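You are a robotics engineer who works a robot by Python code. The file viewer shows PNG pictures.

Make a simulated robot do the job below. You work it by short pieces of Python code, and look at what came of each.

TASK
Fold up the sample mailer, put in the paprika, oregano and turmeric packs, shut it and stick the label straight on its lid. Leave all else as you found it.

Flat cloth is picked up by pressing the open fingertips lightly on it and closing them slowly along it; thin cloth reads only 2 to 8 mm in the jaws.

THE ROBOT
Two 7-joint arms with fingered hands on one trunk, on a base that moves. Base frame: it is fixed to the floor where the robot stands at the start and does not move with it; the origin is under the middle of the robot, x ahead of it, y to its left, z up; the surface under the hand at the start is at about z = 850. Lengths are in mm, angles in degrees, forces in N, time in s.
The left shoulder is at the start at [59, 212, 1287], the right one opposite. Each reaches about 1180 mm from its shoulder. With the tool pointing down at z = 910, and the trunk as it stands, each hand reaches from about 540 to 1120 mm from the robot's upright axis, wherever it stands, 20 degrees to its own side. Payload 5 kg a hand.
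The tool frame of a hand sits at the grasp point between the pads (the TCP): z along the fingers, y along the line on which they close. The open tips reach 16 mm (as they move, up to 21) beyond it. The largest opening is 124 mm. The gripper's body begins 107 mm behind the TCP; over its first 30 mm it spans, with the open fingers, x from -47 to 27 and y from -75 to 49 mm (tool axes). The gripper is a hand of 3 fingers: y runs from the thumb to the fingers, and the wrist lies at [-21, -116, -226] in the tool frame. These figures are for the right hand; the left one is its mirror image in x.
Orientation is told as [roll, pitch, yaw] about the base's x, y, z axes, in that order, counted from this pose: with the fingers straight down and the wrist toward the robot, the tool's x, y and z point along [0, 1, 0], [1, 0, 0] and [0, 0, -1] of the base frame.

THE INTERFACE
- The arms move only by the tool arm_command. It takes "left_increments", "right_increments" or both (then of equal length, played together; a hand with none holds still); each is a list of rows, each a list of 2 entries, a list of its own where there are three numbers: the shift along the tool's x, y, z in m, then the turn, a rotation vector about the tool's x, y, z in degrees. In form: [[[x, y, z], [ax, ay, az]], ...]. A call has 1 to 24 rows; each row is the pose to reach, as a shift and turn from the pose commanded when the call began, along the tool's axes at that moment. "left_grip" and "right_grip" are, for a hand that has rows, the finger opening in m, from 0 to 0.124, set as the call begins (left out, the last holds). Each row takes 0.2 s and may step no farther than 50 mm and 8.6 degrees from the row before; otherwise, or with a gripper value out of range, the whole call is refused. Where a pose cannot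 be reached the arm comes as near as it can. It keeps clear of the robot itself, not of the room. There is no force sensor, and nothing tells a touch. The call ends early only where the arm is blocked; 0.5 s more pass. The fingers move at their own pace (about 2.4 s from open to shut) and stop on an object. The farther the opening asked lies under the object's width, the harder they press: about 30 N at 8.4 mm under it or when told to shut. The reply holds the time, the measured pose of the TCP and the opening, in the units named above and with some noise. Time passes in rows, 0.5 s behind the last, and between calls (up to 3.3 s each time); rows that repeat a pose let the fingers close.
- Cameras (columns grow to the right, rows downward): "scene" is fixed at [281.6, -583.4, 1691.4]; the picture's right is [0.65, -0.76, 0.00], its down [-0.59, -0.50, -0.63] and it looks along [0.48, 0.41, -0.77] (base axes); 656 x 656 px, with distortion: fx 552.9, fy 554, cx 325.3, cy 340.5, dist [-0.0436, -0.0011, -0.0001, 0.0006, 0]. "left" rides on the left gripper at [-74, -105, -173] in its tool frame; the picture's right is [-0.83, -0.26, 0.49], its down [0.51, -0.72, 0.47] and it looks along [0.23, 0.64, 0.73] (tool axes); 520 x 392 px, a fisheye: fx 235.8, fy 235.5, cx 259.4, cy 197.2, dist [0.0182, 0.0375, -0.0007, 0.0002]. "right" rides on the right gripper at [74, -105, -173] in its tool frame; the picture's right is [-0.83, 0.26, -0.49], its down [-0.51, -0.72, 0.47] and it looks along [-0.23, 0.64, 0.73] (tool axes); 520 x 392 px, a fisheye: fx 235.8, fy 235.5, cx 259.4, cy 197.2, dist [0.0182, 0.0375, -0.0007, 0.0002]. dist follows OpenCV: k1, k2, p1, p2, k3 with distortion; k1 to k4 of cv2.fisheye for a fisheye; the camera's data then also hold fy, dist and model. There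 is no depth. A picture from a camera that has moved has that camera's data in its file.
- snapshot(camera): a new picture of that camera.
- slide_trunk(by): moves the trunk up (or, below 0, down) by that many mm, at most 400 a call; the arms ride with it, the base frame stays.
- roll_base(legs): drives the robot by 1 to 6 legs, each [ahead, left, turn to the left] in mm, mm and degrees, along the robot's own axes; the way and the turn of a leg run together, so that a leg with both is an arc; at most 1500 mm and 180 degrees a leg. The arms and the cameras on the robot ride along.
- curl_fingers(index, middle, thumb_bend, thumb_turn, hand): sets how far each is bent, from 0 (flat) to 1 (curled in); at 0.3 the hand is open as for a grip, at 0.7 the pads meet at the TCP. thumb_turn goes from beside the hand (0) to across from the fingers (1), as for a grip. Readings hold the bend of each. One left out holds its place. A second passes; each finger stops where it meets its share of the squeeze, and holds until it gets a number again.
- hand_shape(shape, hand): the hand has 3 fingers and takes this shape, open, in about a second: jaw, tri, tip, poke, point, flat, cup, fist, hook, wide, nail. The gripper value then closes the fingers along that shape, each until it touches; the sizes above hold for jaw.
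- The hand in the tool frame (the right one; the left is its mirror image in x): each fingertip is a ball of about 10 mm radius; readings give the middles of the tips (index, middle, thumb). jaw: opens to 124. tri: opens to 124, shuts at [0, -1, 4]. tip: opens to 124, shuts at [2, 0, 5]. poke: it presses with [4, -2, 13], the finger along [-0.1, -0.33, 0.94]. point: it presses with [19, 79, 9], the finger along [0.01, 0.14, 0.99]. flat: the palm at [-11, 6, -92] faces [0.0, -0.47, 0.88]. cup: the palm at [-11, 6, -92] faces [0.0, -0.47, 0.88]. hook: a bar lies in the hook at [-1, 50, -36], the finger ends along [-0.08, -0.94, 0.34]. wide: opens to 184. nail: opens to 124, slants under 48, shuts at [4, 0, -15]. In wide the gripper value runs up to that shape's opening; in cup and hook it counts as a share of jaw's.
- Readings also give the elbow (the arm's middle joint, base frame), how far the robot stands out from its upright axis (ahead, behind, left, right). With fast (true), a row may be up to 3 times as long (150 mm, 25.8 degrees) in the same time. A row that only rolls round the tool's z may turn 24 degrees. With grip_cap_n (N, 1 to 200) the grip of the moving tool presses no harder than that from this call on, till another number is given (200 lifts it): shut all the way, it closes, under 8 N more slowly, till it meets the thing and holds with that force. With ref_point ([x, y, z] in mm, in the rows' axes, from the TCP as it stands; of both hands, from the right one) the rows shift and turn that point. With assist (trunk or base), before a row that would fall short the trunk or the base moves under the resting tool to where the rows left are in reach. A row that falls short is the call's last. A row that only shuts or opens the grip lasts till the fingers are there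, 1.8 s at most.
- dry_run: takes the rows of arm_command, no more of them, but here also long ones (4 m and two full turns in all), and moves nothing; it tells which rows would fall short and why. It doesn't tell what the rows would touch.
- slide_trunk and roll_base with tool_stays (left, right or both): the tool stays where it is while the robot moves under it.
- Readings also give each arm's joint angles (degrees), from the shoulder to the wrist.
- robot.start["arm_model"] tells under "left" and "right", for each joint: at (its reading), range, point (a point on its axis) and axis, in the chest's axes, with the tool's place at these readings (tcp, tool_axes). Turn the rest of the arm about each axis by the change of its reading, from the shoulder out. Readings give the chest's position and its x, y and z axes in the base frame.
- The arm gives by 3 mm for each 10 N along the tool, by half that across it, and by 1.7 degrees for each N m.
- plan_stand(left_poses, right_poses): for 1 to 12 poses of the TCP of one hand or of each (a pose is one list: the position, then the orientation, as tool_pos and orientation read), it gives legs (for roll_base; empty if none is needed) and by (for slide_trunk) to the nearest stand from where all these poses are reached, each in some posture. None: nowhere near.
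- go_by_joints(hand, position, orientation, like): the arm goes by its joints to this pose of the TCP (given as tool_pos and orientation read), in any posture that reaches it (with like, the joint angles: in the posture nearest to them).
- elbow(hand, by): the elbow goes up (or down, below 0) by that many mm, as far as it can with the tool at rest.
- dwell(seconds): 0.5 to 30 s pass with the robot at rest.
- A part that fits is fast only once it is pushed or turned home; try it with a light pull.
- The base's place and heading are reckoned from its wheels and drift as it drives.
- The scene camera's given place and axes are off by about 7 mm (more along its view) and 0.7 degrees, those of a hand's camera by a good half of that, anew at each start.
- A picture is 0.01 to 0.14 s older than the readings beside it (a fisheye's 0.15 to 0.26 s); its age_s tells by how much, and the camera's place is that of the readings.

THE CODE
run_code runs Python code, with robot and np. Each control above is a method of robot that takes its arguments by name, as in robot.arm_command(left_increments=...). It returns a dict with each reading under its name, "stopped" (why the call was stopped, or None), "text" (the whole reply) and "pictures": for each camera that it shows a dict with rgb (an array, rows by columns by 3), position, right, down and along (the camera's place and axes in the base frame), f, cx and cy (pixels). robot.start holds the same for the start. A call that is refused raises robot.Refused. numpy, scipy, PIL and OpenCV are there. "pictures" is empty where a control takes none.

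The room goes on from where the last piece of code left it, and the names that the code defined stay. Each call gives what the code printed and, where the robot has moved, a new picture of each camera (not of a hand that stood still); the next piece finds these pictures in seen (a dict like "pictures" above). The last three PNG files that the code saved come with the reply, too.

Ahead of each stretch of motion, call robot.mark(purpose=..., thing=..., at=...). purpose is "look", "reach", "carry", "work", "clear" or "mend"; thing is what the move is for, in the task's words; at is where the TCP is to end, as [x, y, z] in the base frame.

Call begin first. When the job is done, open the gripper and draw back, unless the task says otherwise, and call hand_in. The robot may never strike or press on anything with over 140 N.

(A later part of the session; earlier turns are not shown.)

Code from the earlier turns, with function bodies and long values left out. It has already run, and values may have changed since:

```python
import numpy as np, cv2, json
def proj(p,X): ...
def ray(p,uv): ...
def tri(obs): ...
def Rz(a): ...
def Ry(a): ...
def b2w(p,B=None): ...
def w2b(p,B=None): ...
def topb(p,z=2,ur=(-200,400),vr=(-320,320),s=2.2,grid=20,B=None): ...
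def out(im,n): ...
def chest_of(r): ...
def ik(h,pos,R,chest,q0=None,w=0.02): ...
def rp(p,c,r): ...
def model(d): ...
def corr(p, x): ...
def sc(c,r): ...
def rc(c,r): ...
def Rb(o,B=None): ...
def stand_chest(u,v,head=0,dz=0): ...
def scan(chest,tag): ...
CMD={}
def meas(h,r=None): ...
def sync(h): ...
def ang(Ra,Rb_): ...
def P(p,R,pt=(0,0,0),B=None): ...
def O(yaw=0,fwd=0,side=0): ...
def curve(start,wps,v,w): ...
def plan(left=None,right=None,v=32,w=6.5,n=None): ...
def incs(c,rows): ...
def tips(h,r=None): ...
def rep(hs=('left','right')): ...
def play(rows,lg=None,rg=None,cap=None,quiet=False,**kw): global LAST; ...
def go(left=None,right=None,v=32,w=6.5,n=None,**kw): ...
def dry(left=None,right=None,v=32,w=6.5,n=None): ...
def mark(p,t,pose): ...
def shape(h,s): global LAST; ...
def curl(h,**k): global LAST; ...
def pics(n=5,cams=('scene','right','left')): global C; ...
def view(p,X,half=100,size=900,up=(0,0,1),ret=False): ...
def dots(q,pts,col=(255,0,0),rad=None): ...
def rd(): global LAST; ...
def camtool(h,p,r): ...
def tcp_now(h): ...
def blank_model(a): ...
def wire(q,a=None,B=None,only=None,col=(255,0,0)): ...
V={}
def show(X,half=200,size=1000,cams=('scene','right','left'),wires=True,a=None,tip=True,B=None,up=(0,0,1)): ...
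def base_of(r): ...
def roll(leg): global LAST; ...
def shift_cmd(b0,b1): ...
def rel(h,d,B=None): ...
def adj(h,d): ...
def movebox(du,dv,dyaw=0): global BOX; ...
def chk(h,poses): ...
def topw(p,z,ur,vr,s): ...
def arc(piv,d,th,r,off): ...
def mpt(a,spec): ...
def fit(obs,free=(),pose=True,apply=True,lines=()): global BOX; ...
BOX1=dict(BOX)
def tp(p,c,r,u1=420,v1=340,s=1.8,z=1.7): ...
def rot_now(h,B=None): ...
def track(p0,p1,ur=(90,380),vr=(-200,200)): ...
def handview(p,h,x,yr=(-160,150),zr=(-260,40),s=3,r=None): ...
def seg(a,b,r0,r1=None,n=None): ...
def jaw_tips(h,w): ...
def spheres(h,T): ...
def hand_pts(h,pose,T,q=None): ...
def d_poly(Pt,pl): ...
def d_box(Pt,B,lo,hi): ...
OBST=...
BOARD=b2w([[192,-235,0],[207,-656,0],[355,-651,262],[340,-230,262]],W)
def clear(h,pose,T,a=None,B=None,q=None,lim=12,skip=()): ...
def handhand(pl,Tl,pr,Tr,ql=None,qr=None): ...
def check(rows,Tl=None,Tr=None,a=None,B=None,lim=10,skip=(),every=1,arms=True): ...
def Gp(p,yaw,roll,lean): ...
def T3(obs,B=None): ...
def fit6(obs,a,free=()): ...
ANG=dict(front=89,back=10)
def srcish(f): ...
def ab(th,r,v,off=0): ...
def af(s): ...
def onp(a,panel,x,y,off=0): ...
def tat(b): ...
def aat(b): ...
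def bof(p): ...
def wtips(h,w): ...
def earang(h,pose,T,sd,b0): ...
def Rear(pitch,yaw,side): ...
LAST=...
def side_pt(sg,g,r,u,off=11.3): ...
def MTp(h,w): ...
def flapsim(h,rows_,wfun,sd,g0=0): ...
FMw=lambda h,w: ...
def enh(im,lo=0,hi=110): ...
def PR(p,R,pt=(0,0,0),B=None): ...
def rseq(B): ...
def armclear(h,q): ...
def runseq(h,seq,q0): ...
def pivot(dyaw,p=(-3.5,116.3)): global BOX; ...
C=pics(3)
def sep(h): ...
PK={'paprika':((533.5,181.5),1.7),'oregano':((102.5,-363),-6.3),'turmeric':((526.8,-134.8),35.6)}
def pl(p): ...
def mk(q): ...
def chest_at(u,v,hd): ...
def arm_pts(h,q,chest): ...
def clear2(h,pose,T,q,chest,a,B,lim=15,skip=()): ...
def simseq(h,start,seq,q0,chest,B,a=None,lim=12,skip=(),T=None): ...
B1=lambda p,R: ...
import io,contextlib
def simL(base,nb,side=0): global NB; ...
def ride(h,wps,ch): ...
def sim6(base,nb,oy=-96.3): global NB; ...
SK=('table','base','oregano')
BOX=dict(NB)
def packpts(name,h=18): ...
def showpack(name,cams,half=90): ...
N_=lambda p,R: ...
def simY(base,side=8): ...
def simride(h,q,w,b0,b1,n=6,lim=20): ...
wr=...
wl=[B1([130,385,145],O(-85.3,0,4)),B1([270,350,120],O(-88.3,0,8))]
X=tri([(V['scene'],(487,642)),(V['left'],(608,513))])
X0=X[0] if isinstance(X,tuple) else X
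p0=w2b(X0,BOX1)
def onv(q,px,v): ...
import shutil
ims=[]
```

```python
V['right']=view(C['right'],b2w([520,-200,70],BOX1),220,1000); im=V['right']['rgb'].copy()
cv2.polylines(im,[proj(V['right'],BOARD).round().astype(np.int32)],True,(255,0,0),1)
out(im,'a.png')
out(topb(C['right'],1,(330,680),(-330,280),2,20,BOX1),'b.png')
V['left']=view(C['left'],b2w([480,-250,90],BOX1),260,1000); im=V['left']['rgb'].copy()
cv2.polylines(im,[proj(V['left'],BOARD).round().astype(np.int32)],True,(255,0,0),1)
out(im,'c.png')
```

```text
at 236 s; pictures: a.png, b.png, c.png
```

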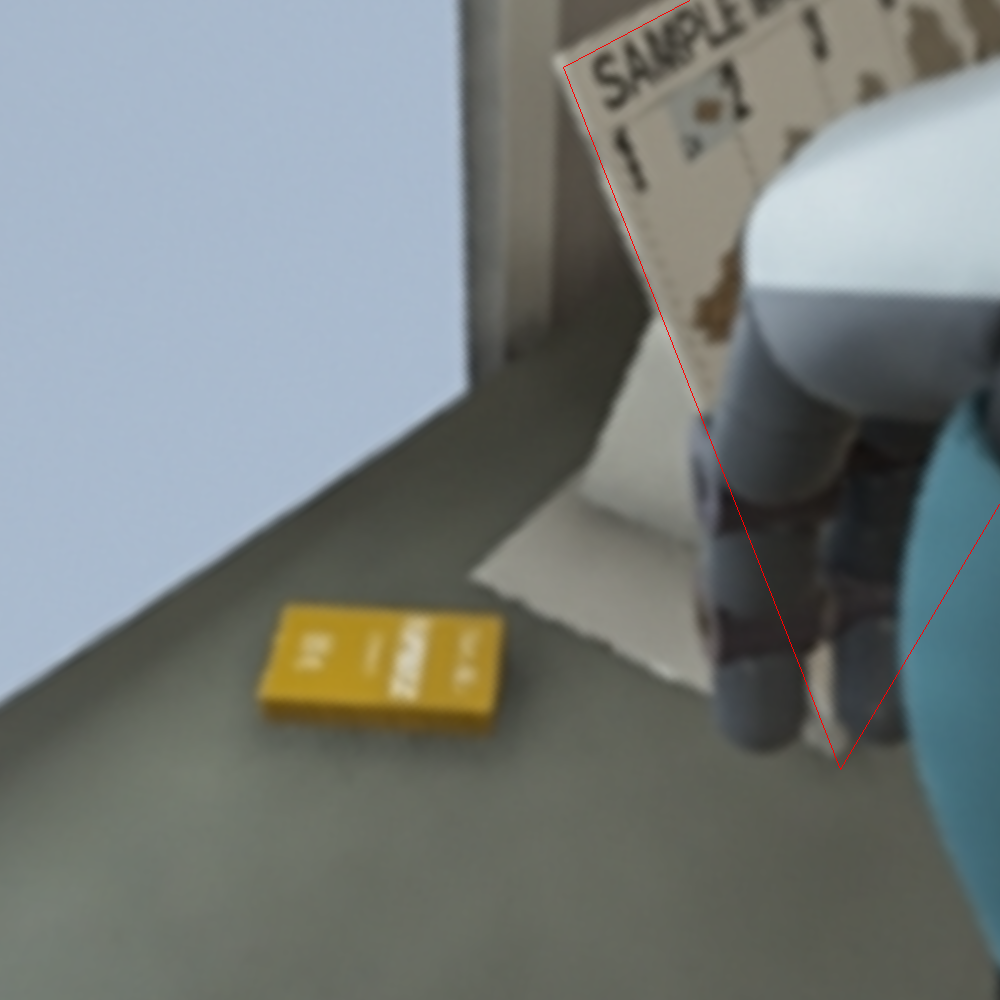

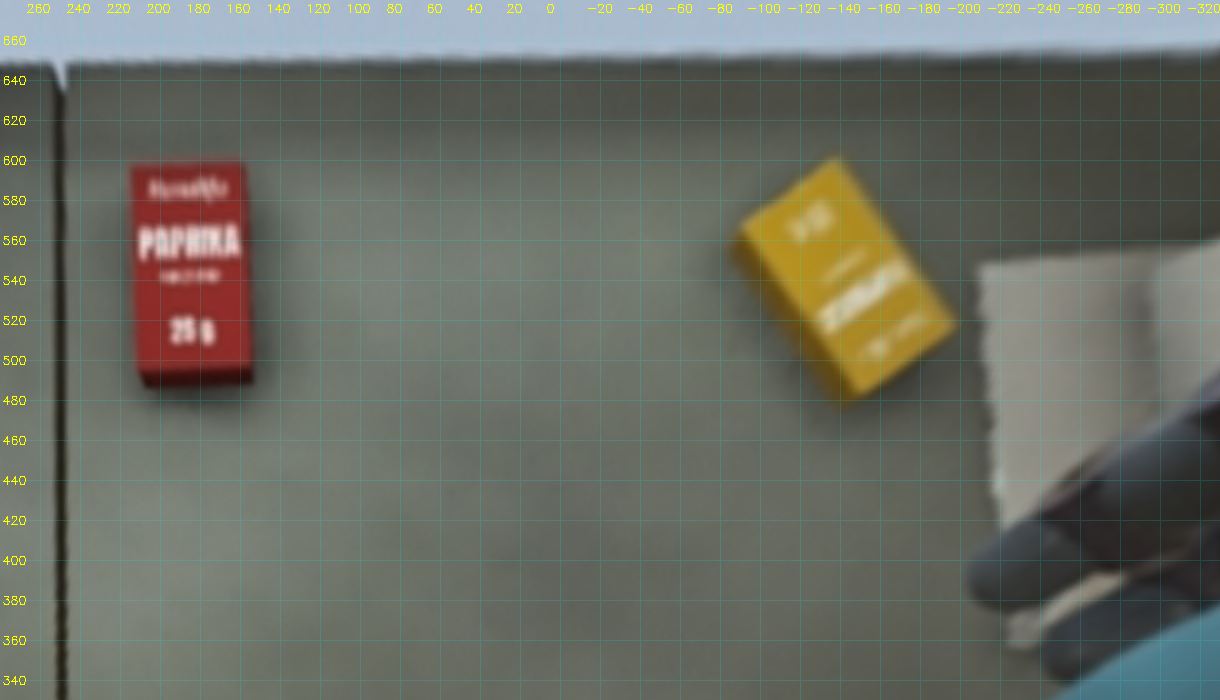

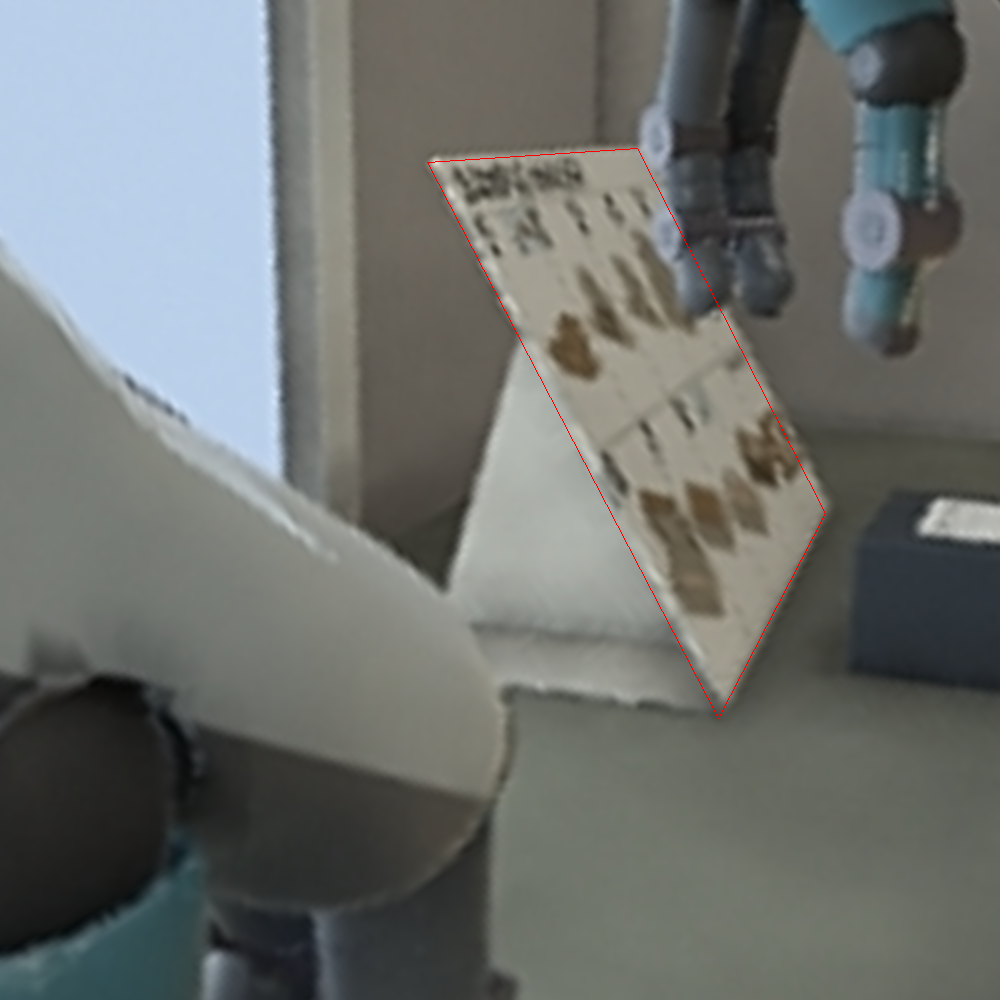

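```python
bA=base_of(LAST)
robot.mark(purpose='reach',thing='paprika and turmeric packs',at=b2w([497,-97,235],BOX1).round().tolist())
roll([217,-99,0])
bB=base_of(LAST); shift_cmd(bA,bB); rep()
print(w2b([*bB[:2],851],BOX1),bB[2]-BOX1['yaw'])
pics(3)
ims=[]
for nm,k in (('paprika','right'),('paprika','left'),('turmeric','right'),('turmeric','left')):
    q=view(C[k],packpts(nm,9).mean(0),100,480); V[k]=q; im=q['rgb'].copy()
    for h in (0,18): cv2.polylines(im,[proj(q,packpts(nm,h)).round().astype(np.int32)],True,(255,0,255) if h else (0,255,255),1)
    ims.append(im)
out(np.hstack(ims),'a.png')
out(np.vstack([topb(C[k],17,(450,620),(-230,280),2.4,20,BOX1) for k in ('right','left')]),'b.png')
```

```text
['clock: 238.1', 'trunk travel left (down, up): [-477.0, 86.0]', 'robot x, y, heading: [220.7, 305.2, -16.6]', 'stands out: [975.0, 260.0, 462.0, 468.0]', 'chest position: [258.8, 295.6, 1294.7]', 'chest axes: [[0.8847, -0.2626, -0.3851], [0.2846, 0.9587, -0.0001], [0.3692, -0.1095, 0.9229]]']
left tcp [423.2 161.8 119.7] err [-3.1  4.6 -0.3] aerr 0.2 w 82.5 bend [0.44, 0.44, 0.43, 0.99] 
   tips(box) [[416.7, 112.6, 113.0], [439.8, 112.3, 116.6], [422.3, 213.0, 116.4]] tool [[-8.3, 49.1, 5.4], [15.1, 49.8, 5.0], [-0.4, -51.2, 3.5]] 
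   q [116.7, 23.3, -115.5, 49.5, -33.7, 58.8, 93.3] elb [ -3. 396. 454.]
right tcp [ 424.5 -202.2  233.7] err [-3.   0.6 -1.3] aerr 0.3 w 67.7 bend [0.48, 0.48, 0.48, 1.0] 
   tips(box) [[460.0, -228.5, 228.3], [443.8, -242.7, 227.9], [393.5, -170.3, 230.1]] tool [[7.1, 43.6, 5.5], [-14.4, 42.4, 5.9], [0.1, -44.5, 3.5]] 
   q [86.7, 22.4, -39.9, 77.8, 14.4, -109.0, 66.4] elb [  -4. -350.  267.]
[-427.03679482   96.24977775    0.        ] 3.063034905760901
at 238 s; pictures: scene, right, left, a.png, b.png
```

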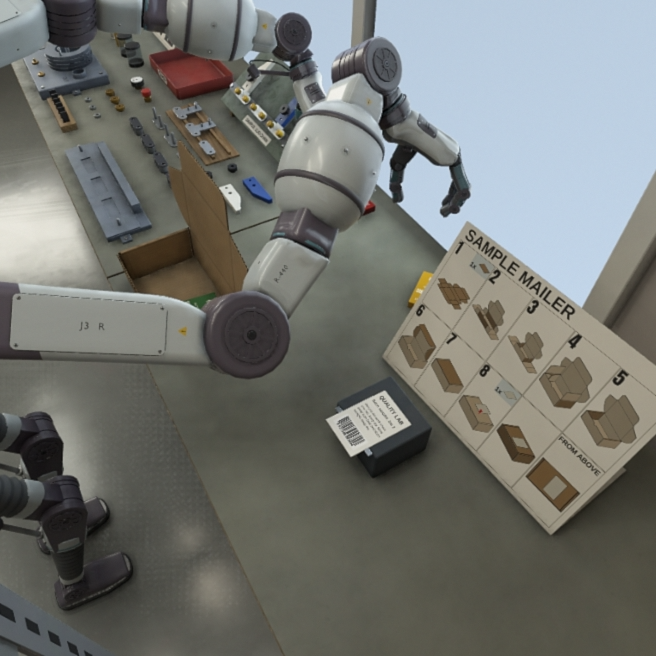

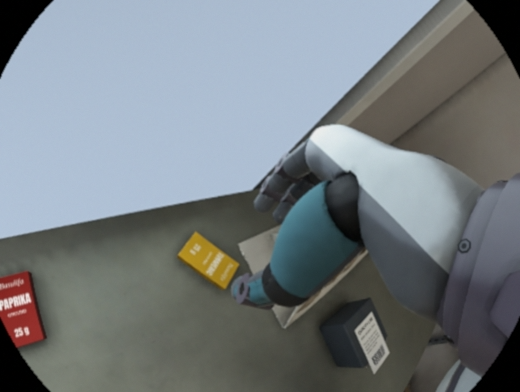

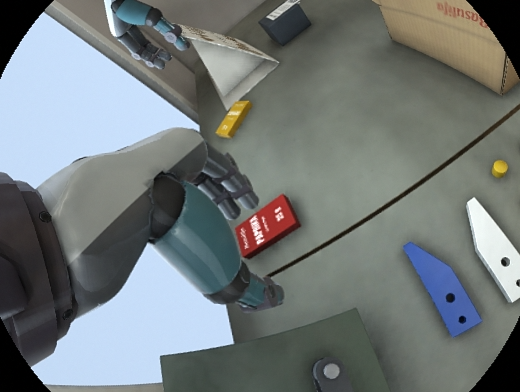

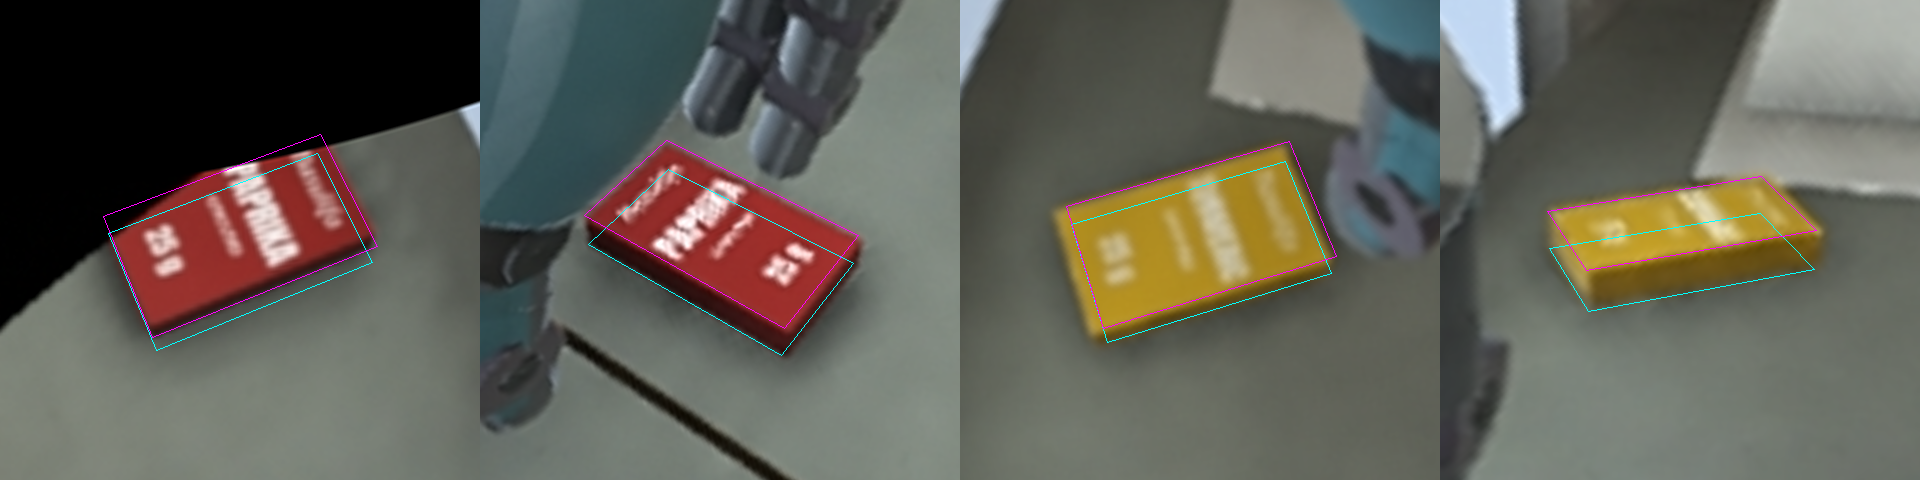

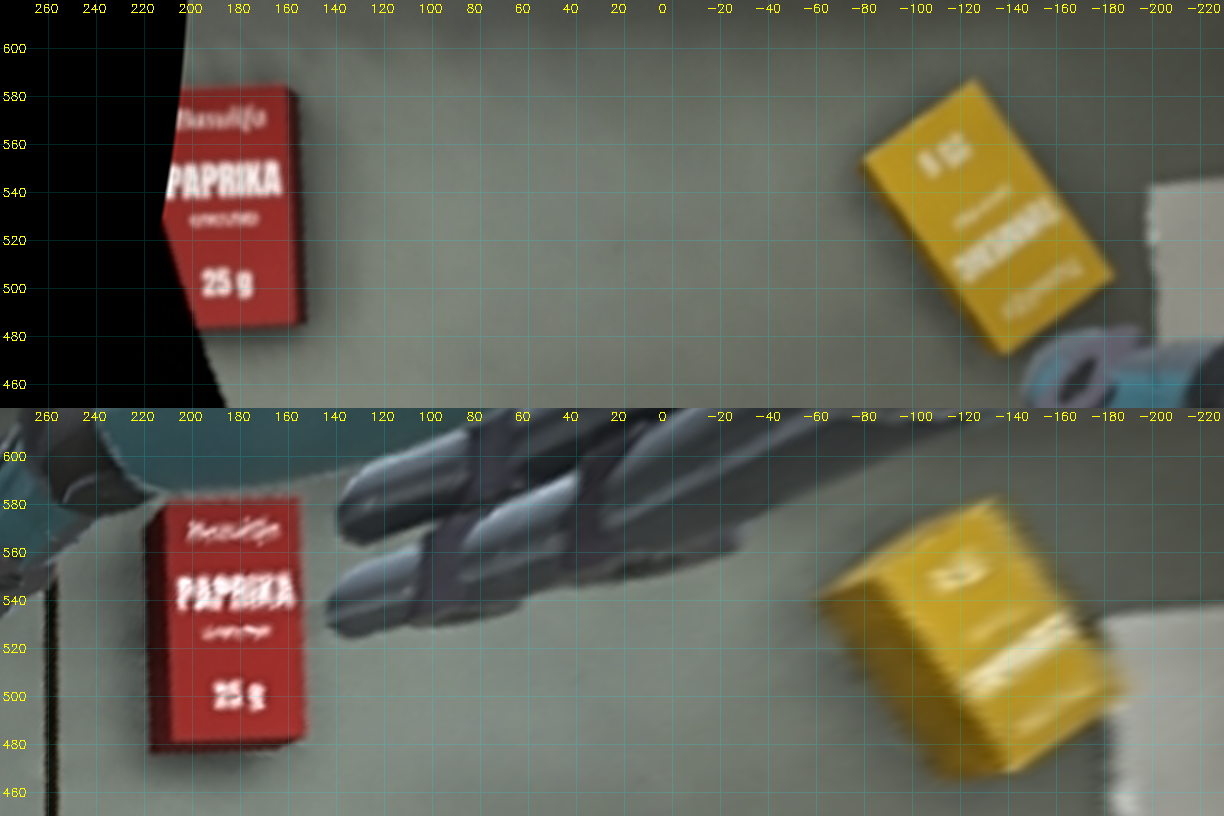

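```python
d=Rz(BOX['yaw'])@np.array([-4.3,3.9,0])
for h in CMD: CMD[h]=(CMD[h][0]+d,Rz(0.19)@CMD[h][1])
PK['paprika']=((532,182),1.3); PK['turmeric']=((528,-133),35.3)
gl=B1([528,181.5,16.8],O(-88.7,0,8)); gr=B1([528,-132,17],O(-54.7))
wl=[B1([522,190,70],O(-88.7,0,8)),gl+(20,)]
wr=[B1([520,-112,130],O(-54.7)),B1([527,-131,62],O(-54.7)),gr+(20,)]
simseq('left',CMD['left'],[('pap',wl,80)],LAST['left_joint angles'],chest_of(LAST),BOX,skip=SK,lim=25)
simseq('right',CMD['right'],[('turm',wr,74)],LAST['right_joint angles'],chest_of(LAST),BOX,skip=SK,lim=25)
dry(left=wl,right=wr)
```

```text
pap ik 0 [105, 6, -113, 22, -32, 63, 86] elb [90, 353, 355] [((52, np.float64(1.0)), 'forearm', 'display2')]
turm ik 0 [78, 20, -42, 62, 8, -93, 78] elb [40, -227, 195] [((29, np.float64(1.0)), 'forearm', 'dR')]
8 rows: every row is in reach
left fingertips at the last pose, as now bent (base frame): [[1127.0, 21.0, 862.0], [1148.0, 12.0, 865.0], [1166.0, 113.0, 864.0]]
right fingertips at the last pose, as now bent (base frame): [[1062.0, -275.0, 862.0], [1039.0, -281.0, 862.0], [1031.0, -192.0, 863.0]]
at 238 s; pictures: scene
```

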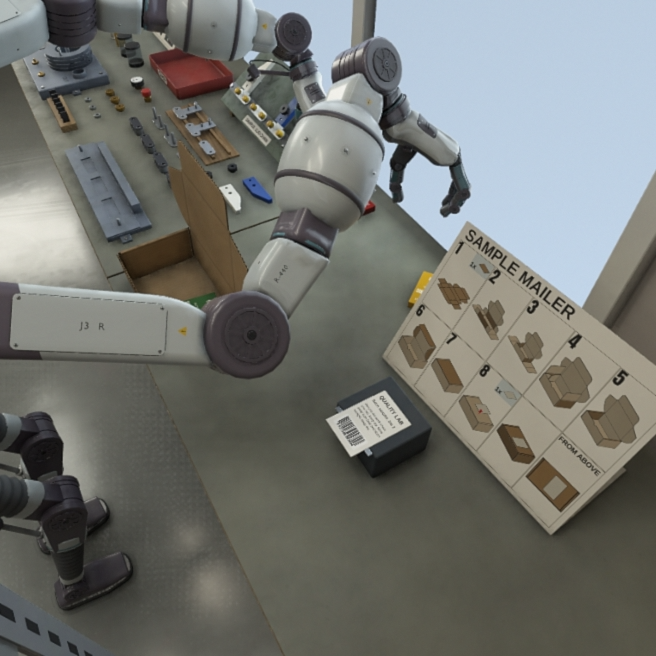

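```python
mark('reach','paprika and turmeric packs',gl)
play(plan(left=wl,right=wr,v=30),rg=76)
play({'left':[gl],'right':[gr]},lg=0,rg=0,cap=14)
pics(1)
```

```text
["left joints allow a turn about the tool's z of: [0.0, -50.0]", "right joints allow a turn about the tool's z of: [50.0, -130.0]"]
left tcp [462.9  75.   18.9] err [2.6 0.4 2.1] aerr 0.4 w 82.5 bend [0.44, 0.44, 0.43, 0.99] 
   tips(box) [[455.8, 25.8, 12.4], [478.9, 25.3, 16.0], [462.5, 126.2, 15.4]] tool [[-8.3, 49.1, 5.4], [15.1, 49.8, 5.0], [-0.4, -51.2, 3.5]] 
   q [103.7, 4.0, -111.6, 17.8, -32.5, 65.2, 84.7] elb [ 24. 236. 352.]
right tcp [ 459.9 -243.    16.2] err [ 2.9 -4.1 -0.8] aerr 0.4 w 74.9 bend [0.46, 0.46, 0.46, 1.0] 
   tips(box) [[492.7, -277.0, 12.3], [475.0, -290.4, 11.7], [431.2, -203.4, 12.7]] tool [[7.7, 46.6, 4.1], [-14.5, 47.6, 4.8], [-1.1, -48.9, 3.2]] 
   q [77.6, 19.5, -42.0, 61.1, 7.6, -92.3, 77.4] elb [ -31. -327.  197.]
["left joints allow a turn about the tool's z of: [0.0, -50.0]", "right joints allow a turn about the tool's z of: [50.0, -130.0]"]
left tcp [462.9  74.9  18.5] err [2.6 0.3 1.7] aerr 0.5 w 48.0 bend [0.56, 0.56, 0.54, 1.0] 
   tips(box) [[454.6, 43.3, 12.3], [478.1, 44.4, 15.2], [463.1, 113.1, 15.4]] tool [[-9.2, 31.6, 5.0], [14.4, 30.6, 5.3], [0.0, -38.2, 3.1]] 
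   q [103.6, 4.0, -111.6, 17.8, -32.4, 65.2, 84.7] elb [ 24. 236. 352.]
right tcp [ 459.9 -243.    15.9] err [ 2.9 -4.1 -1.1] aerr 0.4 w 49.1 bend [0.55, 0.55, 0.55, 1.0] 
   tips(box) [[485.6, -265.4, 11.3], [465.7, -280.8, 10.9], [439.7, -212.5, 11.9]] tool [[8.4, 33.0, 4.7], [-16.7, 34.4, 5.3], [0.8, -36.6, 3.8]] 
   q [77.6, 19.5, -42.0, 61.1, 7.6, -92.2, 77.4] elb [ -31. -327.  197.]
at 243 s; pictures: scene, right, left
```

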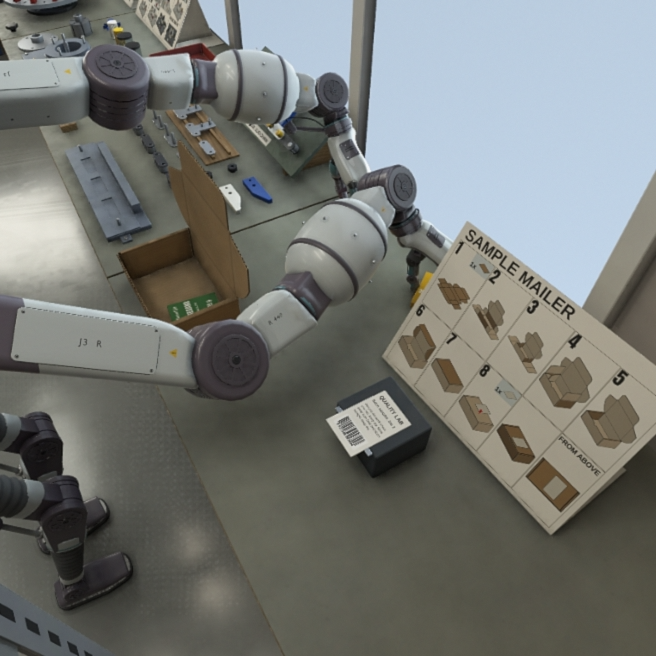

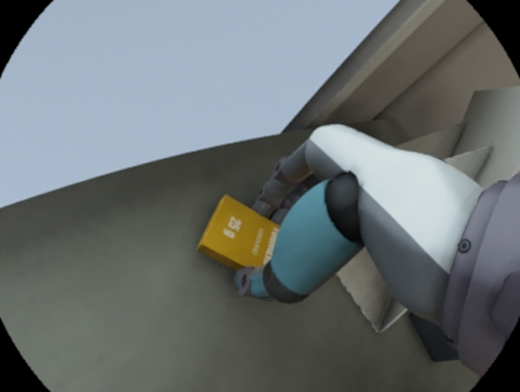

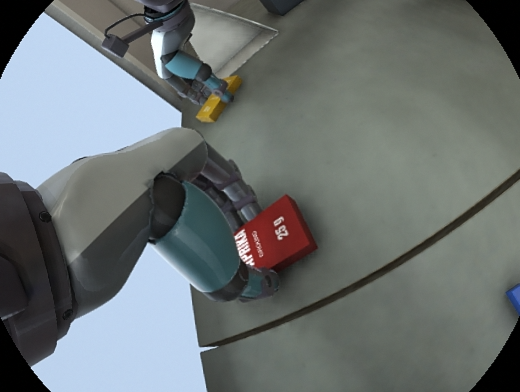

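```python
HG=np.array([76,0,77.3])
def lidR(lam): return Ry(-lam)   # lid frame -> box frame (lam from upright, toward the front)
print((lidR(90)@np.array([0,0,1.])).round(2))
def inlid(lam,p,R,pt):  # p: (u-offset, v, s) in the lid frame, for the left hand
    return (HG+lidR(lam)@np.array(p,float),lidR(lam)@R,pt)
TT=np.array([0,-38,4.])  # thumb tip at w=56
def clap(phi,a,ell,s,fwd,lam,r=11.3,dc=None):
    f=np.radians(phi); ar=np.radians(a)
    if dc is None:
        E=np.array([-67.5*np.sin(f),109+67.5*np.cos(f)]); tip=E+r*np.array([np.sin(ar),np.cos(ar)])+ell*np.array([np.cos(ar),-np.sin(ar)])
    else: tip=np.array([-dc*np.sin(f),109+dc*np.cos(f)])+r*np.array([np.cos(f),np.sin(f)])
    return inlid(lam,[tip[0],tip[1],s],O(-a,fwd),TT)
CL=[(0,45,14,92,42,-5,None),(4,43,15,92,42,6,None),(20,33,18,92,42,8,None),(40,30,19,92,40,8,None),(58,31,20,92,38,8,None),(78,33,0,92,36,8,44),(98,33,0,92,35,8,40),(98,33,0,92,35,30,40),(98,33,0,93,38,50,38)]
def clapw(h,B=None): return [(P if h=='left' else PR)(*clap(c[0],c[1],c[2],c[3],c[4],c[5],dc=c[6]),B=B) for c in CL]
def tuckp(th,fw,d=56,lam=0): 
    t=np.radians(th); return P(*inlid(lam,[-d*np.sin(t),0,149.5+d*np.cos(t)],O(0,fw),(0,0,4.5)))
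def E1(lam,th,sf=122.5,sep=64):
    t=np.radians(th); F=np.array([11.3,sf])
    best=min(np.arange(15,69,.25),key=lambda d:abs(np.linalg.norm(np.array([-d*np.sin(t)+11.3*np.cos(t),149.5+d*np.cos(t)+11.3*np.sin(t)])-F)-sep))
    Tm=np.array([-best*np.sin(t)+11.3*np.cos(t),149.5+best*np.cos(t)+11.3*np.sin(t)]); y=F-Tm
    return P(*inlid(lam,[F[0],0,F[1]],O(0,np.degrees(np.arctan2(y[1],y[0]))),(0,sep/2,5)))
A0=dict(ANG); A0.update(front=89,back=88.5)
def simrest(b2):
    print('==',b2); ch1=chest_of(LAST); b1=[*w2b([*base_of(LAST)[:2],851],BOX1)[:2],base_of(LAST)[2]-BOX1['yaw']]
    qR=simseq('right',CMD['right'],[('lift',[B1([524,-122,90],O(-54.4)),B1([420,-100,245],O(-45))],56)],LAST['right_joint angles'],ch1,BOX,skip=SK,lim=15)
    Rs,ch2=simride('right',qR,56,b1,b2)
    At=dict(A0,tuck=72); cw=clapw('right')
    simseq('right',Rs,[('place',[N_([20,-190,250],O(-20)),N_([-25,-100,170],O(0)),N_([-5,0,105],O(0)),N_([-5,0,36],O(0))],60),
      ('totuck',[N_([-8,0,120],O(0)),N_([5,0,280],O(0,12)),N_([62,0,322],O(0,12)),tuckp(0,12)],36),
      ('fold',[tuckp(t,12+t*0.8) for t in (25,50,75,103)],0,lambda s:dict(A0,tuck=103*s)),
      ('toclap',[N_([-40,-30,235],O(10,80)),N_([0,-215,215],O(40,50)),N_([90,-215,190],O(45,42)),cw[0]],56,At),
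      ('clap',cw[1:7],56,lambda s:dict(At,dR=98*s,lid=8)),('lower',cw[7:],56,lambda s:dict(At,dR=98,lid=8+42*s)),
      ('toE1',[N_([-70,-120,200],O(20,10)),E1(50,65)],50,dict(At,dR=90,dL=90,lid=50)),('E1',[E1(55,108),E1(68,108),E1(90,80)],44,lambda s:dict(At,dR=90,dL=90,lid=50+40*s,tuck=95)),
      ('label',[N_([-60,-150,140],O(0,40)),B1([120,-363,90],O(3,58)),B1([176,-363,73],O(3,58))],30,dict(At,dR=90,dL=90,lid=90,tuck=90))],qR,ch2,BOX,skip=SK+('tuck','dR','lid','label'),lim=8)
    qL=simseq('left',CMD['left'],[('lift',[B1([520,195,80],O(-88.3,0,8)),B1([400,350,140],O(-88.3,0,8))],56)],LAST['left_joint angles'],ch1,BOX,skip=SK,lim=15)
    Ls,ch2=simride('left',qL,56,b1,b2); cw=clapw('left')
    simseq('left',Ls,[('place',[N_([50,265,145],O(-90,0,8)),N_([-12,160,135],O(-90,0,8)),N_([-2,45,90],O(-90,0,8)),N_([-2,45,19],O(-90,0,8))],60),
      ('pinch',[N_([-4,50,105],O(-90,0,8)),N_([-10,116,100],O(-90,0,8)),N_([-10,116,62],O(-90,0,8))],50),
      ('toclap',[N_([-10,125,115],O(-85,10)),N_([30,230,170],O(-60,35)),N_([90,215,190],O(-45,42)),cw[0]],56,At),
      ('clap',cw[1:7],56,lambda s:dict(At,dL=98*s,lid=8)),('lower',cw[7:],56,lambda s:dict(At,dL=98,lid=8+42*s)),
      ('anchor',[N_([30,140,200],O(-55,0)),N_([110,40,110],O(-90,10)),N_([99,15,48],O(-90,10))],20,dict(At,dR=90,dL=90,lid=50))],qL,ch2,BOX,skip=SK+('tuck','dL','lid'),lim=8)
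simrest([-600,102,0])
```

```text
[-1.  0.  0.]
== [-600, 102, 0]
lift ik 0 [92, 35, -56, 93, 34, -112, 82] elb [46, -342, 315] [((34, np.float64(0.09)), 'forearm', 'dR')]
 ride right to [ 235. -139.  245.] elb [-151. -360.  315.] []
place ik 0 [75, 32, -69, 116, 26, -90, 70] elb [-197, -333, 188] []
totuck ik 0 [92, 29, -60, 114, 33, -98, 64] elb [-126, -309, 303] []
fold ik 0 [75, 34, -93, 112, -81, -91, 103] elb [-213, -345, 179] []
toclap ik 14 [90, 61, -79, 104, -82, 10, 163] elb [-295, -510, 345] [((-113, np.float64(0.65)), 'forearm', 'shelf'), ((-108, np.float64(0.65)), 'upper', 'shelf')]
clap ik 0 [36, 20, -8, 125, -141, 54, 169] elb [-398, -270, 8] [((-47, np.float64(0.14)), 'forearm', 'shelf'), ((-42, np.float64(0.14)), 'upper', 'shelf')]
lower ik 0 [21, 39, -26, 118, -145, -21, 151] elb [-517, -396, 53] []
toE1 ik 133 [44, -11, 1, 125, -161, 110, 169] elb [-334, -19, 13] []
E1 ik 128 [0, -20, -9, 129, -161, 21, 141] elb [-683, 61, 11] [((-4, np.float64(0.91)), 'thumb_tip', 'front'), ((2, np.float64(0.91)), 'thumb', 'front')]
label ik 45 [29, 9, 28, 100, -108, 33, 121] elb [-454, -202, -26] [((-1, np.float64(0.04)), 'thumb_tip', 'front'), ((5, np.float64(0.04)), 'thumb', 'front')]
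lift ik 0 [123, 40, -118, 73, -38, 54, 97] elb [-12, 615, 491] []
 ride left to [239. 311. 140.] elb [-158.  598.  491.] []
place ik 0 [125, 35, -132, 103, -58, 20, 127] elb [-139, 569, 501] []
pinch ik 0 [129, 45, -131, 107, -56, 27, 122] elb [-190, 633, 513] []
toclap ik 0 [109, 61, -102, 106, -7, 0, 95] elb [-283, 718, 411] []
clap ik 0 [90, 62, -85, 126, -6, -33, 79] elb [-302, 720, 341] []
lower ik 0 [61, 59, -81, 119, -98, -52, 116] elb [-362, 706, 223] []
anchor ik 0 [107, 34, -104, 80, 134, -44, -69] elb [-127, 552, 386] [((-1, np.float64(1.0)), 'index', 'back'), ((2, np.float64(1.0)), 'index_tip', 'back'), ((7, np.float64(1.0)), 'thumb', 'back')]
at 243 s; pictures: none, as the robot has not moved
```

```python
def tucks(th,roll_,d=40,lam=0,v=91):
    t=np.radians(th); return P(*inlid(lam,[-d*np.sin(t),v,149.5+d*np.cos(t)],Ry(-roll_)@O(0,0,-90),(0,0,4.5)))
def simrest(b2,which='LR'):
    print('==',b2); ch1=chest_of(LAST); b1=[*w2b([*base_of(LAST)[:2],851],BOX1)[:2],base_of(LAST)[2]-BOX1['yaw']]
    At=dict(A0,tuck=72)
    if 'R' in which:
      qR=simseq('right',CMD['right'],[('lift',[B1([524,-122,90],O(-54.4)),B1([430,-70,245],O(-35))],56)],LAST['right_joint angles'],ch1,BOX,skip=SK,lim=15)
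      Rs,ch2=simride('right',qR,56,b1,b2); cw=clapw('right')
      simseq('right',Rs,[('place',[N_([20,-190,250],O(-10)),N_([-25,-100,170],O(0)),N_([-5,0,105],O(0)),N_([-5,0,36],O(0))],60),
      ('front',[N_([-8,-5,110],O(0,5)),N_([-76,-45,105],O(0,20)),N_([-76,-45,66],O(0,20))],50),
      ('toclap',[N_([-80,-55,115],O(5,22)),N_([0,-215,175],O(40,38)),N_([90,-215,190],O(45,42)),cw[0]],56,At),
      ('clap',cw[1:7],56,lambda s:dict(At,dR=98*s,lid=8)),('lower',cw[7:],56,lambda s:dict(At,dR=98,lid=8+42*s)),
      ('toE1',[N_([-70,-120,200],O(20,10)),E1(50,65)],50,dict(At,dR=90,dL=90,lid=50)),('E1',[E1(55,108),E1(68,108),E1(90,80)],44,lambda s:dict(At,dR=90,dL=90,lid=50+40*s,tuck=95)),
      ('label',[N_([-60,-150,140],O(0,40)),B1([120,-363,90],O(3,58)),B1([176,-363,73],O(3,58))],30,dict(At,dR=90,dL=90,lid=90,tuck=90)),
      ('lay',[B1([140,-363,110],O(3,58)),N_([-50,-20,130],O(0,58)),N_([-45,-20,95],O(0,58))],0,dict(At,dR=90,dL=90,lid=90,tuck=90))],qR,ch2,BOX,skip=SK+('tuck','dR','lid','label','front'),lim=8)
    if 'L' in which:
      qL=simseq('left',CMD['left'],[('lift',[B1([520,195,80],O(-88.3,0,8)),B1([400,370,140],O(-88.3,0,8))],56)],LAST['left_joint angles'],ch1,BOX,skip=SK,lim=15)
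      Ls,ch2=simride('left',qL,56,b1,b2); cw=clapw('left')
      simseq('left',Ls,[('place',[N_([50,265,145],O(-90,0,8)),N_([-12,160,135],O(-90,0,8)),N_([-2,45,90],O(-90,0,8)),N_([-2,45,19],O(-90,0,8))],60),
      ('totuck',[N_([-4,50,105],O(-90,0,8)),N_([0,140,215],O(-55,20,-30)),tucks(0,0,v=150),tucks(0,0)],40),
      ('fold',[tucks(t,t) for t in (25,50,75,103)],0,lambda s:dict(A0,tuck=103*s)),
      ('toclap',[tucks(85,85,v=150),N_([60,230,210],O(-60,55)),N_([100,205,190],O(-45,42)),cw[0]],56,At),
      ('clap',cw[1:7],56,lambda s:dict(At,dL=98*s,lid=8)),('lower',cw[7:],56,lambda s:dict(At,dL=98,lid=8+42*s)),
      ('anchor',[N_([30,140,200],O(-55,0)),N_([110,40,110],O(-90,10)),N_([99,15,48],O(-90,10))],20,dict(At,dR=90,dL=90,lid=50))],qL,ch2,BOX,skip=SK+('tuck','dL','lid'),lim=8)
simrest([-620,102,0]); simrest([-660,150,3])
```

```text
== [-620, 102, 0]
lift ik 0 [83, 27, -40, 93, 21, -112, 64] elb [47, -286, 247] [((34, np.float64(0.09)), 'forearm', 'dR')]
 ride right to [ 227. -110.  245.] elb [-167. -305.  247.] []
place ik 0 [64, 26, -54, 113, 18, -93, 57] elb [-252, -288, 117] []
front ik 0 [56, 37, -59, 132, -4, -89, 65] elb [-326, -370, 110] []
toclap ik 0 [115, 58, -110, 101, 44, 5, 46] elb [-281, -498, 435] [((-103, np.float64(0.62)), 'forearm', 'shelf'), ((-98, np.float64(0.62)), 'upper', 'shelf')]
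clap ik 0 [62, 54, -50, 122, 17, -32, 43] elb [-351, -481, 219] [((-58, np.float64(0.29)), 'forearm', 'shelf'), ((-53, np.float64(0.29)), 'upper', 'shelf')]
lower ik 0 [18, 23, -12, 116, -27, 19, 26] elb [-565, -285, -9] [((-18, np.float64(0.12)), 'forearm', 'shelf'), ((-13, np.float64(0.12)), 'upper', 'shelf')]
toE1 ik 0 [71, 22, -47, 120, 29, -112, 56] elb [-204, -262, 155] [((-3, np.float64(0.44)), 'forearm', 'shelf'), ((2, np.float64(0.44)), 'upper', 'shelf')]
E1 ik 0 [53, 35, -73, 128, -41, -82, 78] elb [-340, -352, 87] []
label ik 0 [49, 69, -54, 98, -70, -35, 141] elb [-453, -546, 271] [((-110, np.float64(0.74)), 'forearm', 'shelf'), ((-105, np.float64(0.74)), 'upper', 'shelf')]
lay ik 0 [50, 36, -69, 125, -55, -74, 83] elb [-364, -363, 81] [((-107, np.float64(0.09)), 'forearm', 'shelf'), ((-102, np.float64(0.09)), 'upper', 'shelf')]
lift ik 0 [123, 41, -118, 72, -38, 55, 95] elb [-17, 622, 488] []
 ride left to [220. 331. 140.] elb [-183.  605.  488.] []
place ik 0 [124, 35, -130, 100, -55, 22, 124] elb [-155, 565, 492] []
totuck ik 0 [86, 59, -79, 104, 31, 11, 132] elb [-308, 705, 319] []
fold ik 0 [67, 36, -51, 71, 2, 81, 61] elb [-263, 576, 166] []
toclap ik 0 [108, 60, -102, 102, -11, 1, 99] elb [-290, 710, 410] []
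clap ik 0 [94, 60, -88, 123, -7, -32, 82] elb [-309, 714, 350] []
lower ik 0 [65, 58, -83, 117, -97, -52, 118] elb [-367, 701, 228] []
anchor ik 0 [106, 32, -103, 75, 135, -46, -71] elb [-140, 539, 383] [((-1, np.float64(1.0)), 'index', 'back'), ((2, np.float64(1.0)), 'index_tip', 'back'), ((7, np.float64(1.0)), 'thumb', 'back')]
== [-660, 150, 3]
lift ik 0 [83, 27, -40, 93, 21, -112, 64] elb [47, -286, 247] [((34, np.float64(0.09)), 'forearm', 'dR')]
 ride right to [197. -17. 245.] elb [-186. -233.  247.] [(-4, ('thumb', 'tuck')), (0, ('thumb_tip', 'tuck')), (7, ('thumb_tip', 'lid')), (12, ('thumb', 'lid')), (14, ('thumb_tip', 'dR'))]
place ik 0 [61, 31, -47, 111, 21, -90, 52] elb [-294, -265, 122] []
front ik 0 [50, 42, -48, 130, 0, -82, 62] elb [-382, -349, 119] []
toclap ik 0 [67, 56, -43, 94, 103, -28, -34] elb [-348, -426, 249] [((-55, np.float64(0.56)), 'forearm', 'shelf'), ((-50, np.float64(0.56)), 'upper', 'shelf')]
clap ik 0 [42, 41, -16, 117, 44, -38, 1] elb [-418, -356, 103] [((16, np.float64(0.29)), 'forearm', 'shelf'), ((21, np.float64(0.29)), 'upper', 'shelf')]
lower ik 0 [22, 41, -19, 112, 26, 23, -15] elb [-541, -357, 65] []
toE1 ik 0 [64, 22, -33, 118, 24, -112, 44] elb [-261, -204, 120] []
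E1 ik 0 [36, 35, -49, 128, -40, -67, 69] elb [-456, -301, 46] []
label ik 0 [26, 40, 5, 89, -60, 4, 101] elb [-517, -366, 77] [((-37, np.float64(0.61)), 'forearm', 'shelf'), ((-32, np.float64(0.61)), 'upper', 'shelf')]
lay ik 0 [28, 30, -38, 124, -54, -51, 72] elb [-509, -270, 15] [((15, np.float64(0.32)), 'forearm', 'shelf'), ((20, np.float64(0.32)), 'upper', 'shelf')]
lift ik 0 [123, 41, -118, 72, -38, 55, 95] elb [-17, 622, 488] []
 ride left to [167. 423. 140.] elb [-250.  675.  488.] []
place ik 0 [121, 24, -127, 90, -49, 25, 120] elb [-176, 559, 481] []
totuck ik 0 [88, 47, -79, 96, 21, 9, 142] elb [-308, 710, 299] []
fold ik 0 [70, 23, -47, 61, -7, 82, 66] elb [-274, 549, 151] [((19, np.float64(0.89)), 'forearm', 'plate')]
toclap ik 0 [109, 48, -102, 95, -20, 1, 109] elb [-286, 716, 409] [((22, np.float64(0.06)), 'forearm', 'plate')]
clap ik 0 [105, 48, -101, 115, -10, -34, 92] elb [-289, 717, 387] []
lower ik 0 [80, 47, -98, 111, -89, -57, 115] elb [-339, 709, 243] []
anchor ik 0 [103, 20, -97, 62, 132, -52, -71] elb [-165, 519, 355] [((-1, np.float64(1.0)), 'index', 'back'), ((2, np.float64(1.0)), 'index_tip', 'back'), ((7, np.float64(1.0)), 'thumb', 'back')]
at 243 s; pictures: none, as the robot has not moved
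```

```python
for b in ([-620,240,-7],[-650,260,-8],[-600,280,-10]): simrest(b,'R')
simrest([-640,260,-8],'L')
```

```text
== [-620, 240, -7]
lift ik 0 [83, 27, -40, 93, 21, -112, 64] elb [47, -286, 247] [((34, np.float64(0.09)), 'forearm', 'dR')]
 ride right to [195. -73. 245.] elb [-220. -220.  247.] []
place ik 0 [61, 31, -48, 113, 24, -87, 46] elb [-335, -229, 117] []
front ik 0 [47, 43, -45, 132, 5, -74, 54] elb [-451, -305, 116] []
toclap ik 0 [68, 48, -39, 90, 108, -39, -43] elb [-372, -346, 220] [((24, np.float64(0.5)), 'forearm', 'shelf')]
clap ik 0 [49, 47, -26, 115, 58, -32, -6] elb [-451, -332, 145] []
lower ik 0 [34, 52, -38, 109, 39, 33, -18] elb [-540, -349, 139] []
toE1 ik 0 [64, 23, -35, 121, 29, -110, 40] elb [-290, -183, 121] []
E1 ik 0 [29, 34, -42, 130, -35, -54, 61] elb [-543, -233, 34] []
label ik 0 [36, 45, -9, 81, -23, 11, 69] elb [-511, -320, 111] []
lay ik 0 [19, 22, -26, 126, -44, -32, 57] elb [-604, -139, -14] []
== [-650, 260, -8]
lift ik 0 [83, 27, -40, 93, 21, -112, 64] elb [47, -286, 247] [((34, np.float64(0.09)), 'forearm', 'dR')]
 ride right to [159. -68. 245.] elb [-258. -206.  247.] []
place ik 0 [63, 30, -47, 109, 25, -84, 43] elb [-359, -208, 123] []
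front ik 0 [49, 42, -44, 128, 8, -71, 51] elb [-478, -283, 116] []
toclap ik 0 [70, 43, -37, 82, 108, -43, -48] elb [-379, -305, 212] []
clap ik 0 [54, 47, -31, 109, 65, -30, -11] elb [-464, -317, 162] []
lower ik 0 [45, 54, -49, 104, 45, 37, -20] elb [-535, -345, 169] []
toE1 ik 0 [66, 23, -35, 116, 30, -106, 37] elb [-318, -169, 132] []
E1 ik 0 [30, 32, -38, 127, -30, -49, 57] elb [-572, -199, 26] []
label ik 0 [45, 46, -17, 73, -10, 13, 59] elb [-508, -309, 132] []
lay ik 0 [21, 18, -22, 123, -35, -27, 47] elb [-622, -90, -24] []
== [-600, 280, -10]
lift ik 0 [83, 27, -40, 93, 21, -112, 64] elb [47, -286, 247] [((34, np.float64(0.09)), 'forearm', 'dR')]
 ride right to [197. -76. 245.] elb [-224. -200.  247.] []
place ik 0 [59, 32, -47, 115, 25, -86, 43] elb [-352, -213, 116] []
front ik 0 [45, 45, -43, 133, 8, -71, 51] elb [-480, -283, 119] []
toclap ik 0 [67, 46, -36, 88, 109, -43, -47] elb [-378, -309, 209] []
clap ik 0 [50, 50, -29, 114, 66, -29, -11] elb [-465, -318, 168] []
lower ik 0 [42, 58, -49, 108, 45, 39, -20] elb [-533, -342, 183] []
toE1 ik 0 [64, 26, -35, 123, 33, -108, 39] elb [-302, -180, 128] []
E1 ik 0 [26, 35, -38, 132, -32, -49, 58] elb [-574, -200, 36] []
label ik 0 [40, 47, -14, 77, -14, 14, 63] elb [-506, -298, 129] []
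lay ik 0 [16, 22, -22, 127, -37, -27, 50] elb [-624, -96, -14] []
== [-640, 260, -8]
lift ik 0 [123, 41, -118, 72, -38, 55, 95] elb [-17, 622, 488] []
 ride left to [224. 370. 140.] elb [-137.  697.  488.] []
place ik 0 [127, 24, -136, 96, -56, 14, 138] elb [-94, 575, 523] []
totuck ik 0 [73, 51, -62, 106, 5, -5, 151] elb [-244, 774, 241] []
fold ik 0 [55, 20, -22, 75, -27, 74, 74] elb [-265, 576, 69] [((-9, np.float64(0.89)), 'forearm', 'plate')]
toclap ik 0 [113, 55, -108, 106, -12, -14, 105] elb [-199, 788, 429] [((-8, np.float64(0.06)), 'forearm', 'plate')]
clap ik 0 [107, 50, -105, 122, -10, -50, 94] elb [-176, 758, 397] []
lower ik 0 [88, 46, -111, 116, -77, -73, 102] elb [-192, 735, 274] []
anchor ik 0 [105, 28, -101, 72, 129, -41, -60] elb [-94, 591, 372] [((-1, np.float64(1.0)), 'index', 'back'), ((2, np.float64(1.0)), 'index_tip', 'back'), ((7, np.float64(1.0)), 'thumb', 'back')]
at 243 s; pictures: none, as the robot has not moved
```

```python
CL=[(0,45,14,90,32,-5,None),(4,43,15,90,32,6,None),(20,35,18,90,32,8,None),(40,33,19,90,32,8,None),(58,34,20,90,32,8,None),(78,37,0,91,30,8,44),(98,38,0,92,28,8,41),(98,40,0,94,24,30,40),(98,42,0,96,20,50,40)]
def prefix(b2):
    ch1=chest_of(LAST); b1=[*w2b([*base_of(LAST)[:2],851],BOX1)[:2],base_of(LAST)[2]-BOX1['yaw']]
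    with contextlib.redirect_stdout(io.StringIO()):
        qR=simseq('right',CMD['right'],[('lift',[B1([524,-122,90],O(-54.4)),B1([430,-70,245],O(-35))],56)],LAST['right_joint angles'],ch1,BOX,skip=SK,lim=15)
        Rs,ch2=simride('right',qR,56,b1,b2)
        pr=[N_([20,-190,250],O(-10)),N_([-25,-100,170],O(0)),N_([-5,0,105],O(0)),N_([-5,0,36],O(0))]
        qR=simseq('right',Rs,[('place',pr,60)],qR,ch2,BOX,skip=SK)
        qL=simseq('left',CMD['left'],[('lift',[B1([520,195,80],O(-88.3,0,8)),B1([400,350,140],O(-88.3,0,8))],56)],LAST['left_joint angles'],ch1,BOX,skip=SK,lim=15)
        Ls,ch2=simride('left',qL,56,b1,b2)
        pl_=[N_([50,265,145],O(-90,0,8)),N_([-12,160,135],O(-90,0,8)),N_([-2,45,90],O(-90,0,8)),N_([-2,45,19],O(-90,0,8))]
        qL=simseq('left',Ls,[('place',pl_,60)],qL,ch2,BOX,skip=SK)
    return ch2,qR,pr[-1],qL,pl_[-1]
b2=[-630,240,-7]; ch2,qR,pR,qL,pL=prefix(b2); At=dict(A0,tuck=72); Ac=dict(At,dR=90,dL=90,lid=90,tuck=90)
cw=clapw('right'); print('R top pinch')
simseq('right',pR,[('totuck',[N_([-8,0,120],O(0)),N_([5,0,280],O(0,10)),N_([62,0,322],O(0,10)),tuckp(0,10)],36),
 ('fold',[tuckp(t,10+t*0.75) for t in (25,50,75,103)],0,lambda s:dict(A0,tuck=103*s)),
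 ('toclap',[N_([-40,-30,245],O(0,60)),N_([0,-215,215],O(25,35)),N_([90,-215,190],O(45,32)),cw[0]],56,At),
 ('clap',cw[1:7],56,lambda s:dict(At,dR=98*s,lid=8)),('lower',cw[7:],56,lambda s:dict(At,dR=98,lid=8+42*s)),
 ('toE1',[N_([-70,-120,200],O(20,30)),E1(50,65)],50,dict(At,dR=90,dL=90,lid=50)),('E1',[E1(55,108),E1(68,108),E1(90,80)],44,lambda s:dict(At,dR=90,dL=90,lid=50+40*s,tuck=95)),
 ('label',[N_([-60,-150,140],O(0,40)),B1([120,-363,90],O(3,58)),B1([176,-363,73],O(3,58))],30,Ac),
 ('lay',[B1([140,-363,110],O(3,58)),N_([-50,-20,130],O(0,58)),N_([-45,-20,95],O(0,58))],0,Ac)],qR,ch2,BOX,skip=SK+('tuck','dR','lid','label','front'),lim=8)
cw=clapw('left'); print('L wall pinch')
simseq('left',pL,[('pinch',[N_([-4,50,105],O(-90,0,8)),N_([-10,116,100],O(-85,10,8)),N_([-10,116,62],O(-85,10,8))],50),
 ('toclap',[N_([-10,125,115],O(-80,10)),N_([30,230,170],O(-60,25)),N_([90,215,190],O(-45,32)),cw[0]],56,At),
 ('clap',cw[1:7],56,lambda s:dict(At,dL=98*s,lid=8)),('lower',cw[7:],56,lambda s:dict(At,dL=98,lid=8+42*s)),
 ('anchor',[N_([30,140,200],O(-55,30)),N_([110,40,110],O(-90,10)),N_([99,15,48],O(-90,10))],20,dict(At,dR=90,dL=90,lid=50))],qL,ch2,BOX,skip=SK+('tuck','dL','lid'),lim=8)
```

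```text
R top pinch
totuck ik 0 [81, 25, -42, 109, 30, -96, 41] elb [-229, -201, 226] []
fold ik 0 [43, 32, -48, 114, -89, -48, 107] elb [-460, -228, 53] []
toclap ik 0 [86, 52, -64, 87, 112, -36, -38] elb [-348, -366, 310] [((15, np.float64(0.63)), 'forearm', 'shelf'), ((20, np.float64(0.63)), 'upper', 'shelf')]
clap ik 0 [73, 58, -56, 111, 66, -25, 1] elb [-418, -391, 275] []
lower ik 0 [35, 53, -32, 117, 29, 4, -9] elb [-545, -354, 146] []
toE1 ik 0 [67, 26, -38, 119, 32, -107, 43] elb [-293, -200, 141] []
E1 ik 0 [33, 36, -46, 129, -35, -56, 65] elb [-530, -250, 49] []
label ik 0 [38, 43, -9, 80, -29, 11, 74] elb [-510, -313, 107] []
lay ik 0 [22, 25, -29, 125, -46, -35, 62] elb [-592, -165, -4] []
L wall pinch
pinch ik 0 [125, 43, -129, 106, -55, 13, 129] elb [-145, 702, 496] [((6, np.float64(0.62)), 'thumb_tip', 'oL'), ((6, np.float64(0.62)), 'thumb_tip', 'sL'), ((7, np.float64(0.62)), 'thumb_tip', 'iL')]
toclap ik 0 [138, 43, -140, 105, -31, -13, 143] elb [-171, 713, 569] []
clap ik 0 [141, 36, -144, 122, -14, -44, 126] elb [-151, 662, 601] []
lower ik 0 [121, 33, -144, 125, -45, -83, 104] elb [-108, 638, 468] []
anchor ik 0 [113, 26, -116, 75, -33, 35, 110] elb [-84, 574, 427] [((-1, np.float64(1.0)), 'index', 'back'), ((2, np.float64(1.0)), 'index_tip', 'back'), ((7, np.float64(1.0)), 'thumb', 'back')]
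at 243 s; pictures: none, as the robot has not moved
```

```python
wr=[B1([524,-122,90],O(-54.4)),B1([435,-72,252],O(-35))]; wl=[B1([518,195,80],O(-88.3,0,8)),B1([400,345,140],O(-88.3,0,8))]
mark('carry','paprika and turmeric packs',wl[-1])
play(plan(left=wl,right=wr,v=32))
assert 40<LAST['left_grip_width']<60 and 40<LAST['right_grip_width']<60
b1=[*w2b([*base_of(LAST)[:2],851],BOX1)[:2],base_of(LAST)[2]-BOX1['yaw']]
simride('right',np.array(LAST['right_joint angles']),56,b1,[-630,245,-7],lim=35); simride('left',np.array(LAST['left_joint angles']),56,b1,[-630,245,-7],lim=35)
```

```text
["left joints allow a turn about the tool's z of: [290.0, -40.0]", "right joints allow a turn about the tool's z of: [120.0, -180.0]"]
left tcp [335.3 238.4 142.4] err [ 1.3 -1.   2.4] aerr 0.4 w 47.0 bend [0.56, 0.56, 0.54, 1.0] 
   tips(box) [[327.2, 206.7, 136.1], [350.6, 208.0, 139.1], [335.6, 277.9, 138.5]] tool [[-9.2, 31.6, 5.0], [14.4, 30.6, 5.3], [0.2, -39.5, 4.0]] 
   q [123.6, 39.0, -119.0, 72.1, -37.2, 53.6, 96.2] elb [-72. 507. 493.]
right tcp [ 367.1 -180.7  250.5] err [ 2.4 -2.8 -1.5] aerr 0.5 w 49.1 bend [0.55, 0.55, 0.55, 1.0] 
   tips(box) [[398.7, -193.3, 245.9], [385.1, -214.5, 245.4], [337.9, -158.6, 246.6]] tool [[8.4, 33.0, 4.7], [-16.7, 34.4, 5.3], [0.8, -36.6, 3.8]] 
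   q [83.2, 26.0, -38.7, 91.5, 18.8, -112.2, 62.3] elb [ -23. -380.  245.]
 ride right to [191. -75. 250.] elb [-226. -207.  245.] [(28, ('thumb_tip', 'dR')), (31, ('thumb', 'tuck')), (33, ('thumb', 'dR')), (73, ('forearm', 'tuck')), (101, ('forearm', 'dR'))]
 ride left to [230. 345. 141.] elb [-128.  678.  494.] []
at 246 s; pictures: scene, right, left
```

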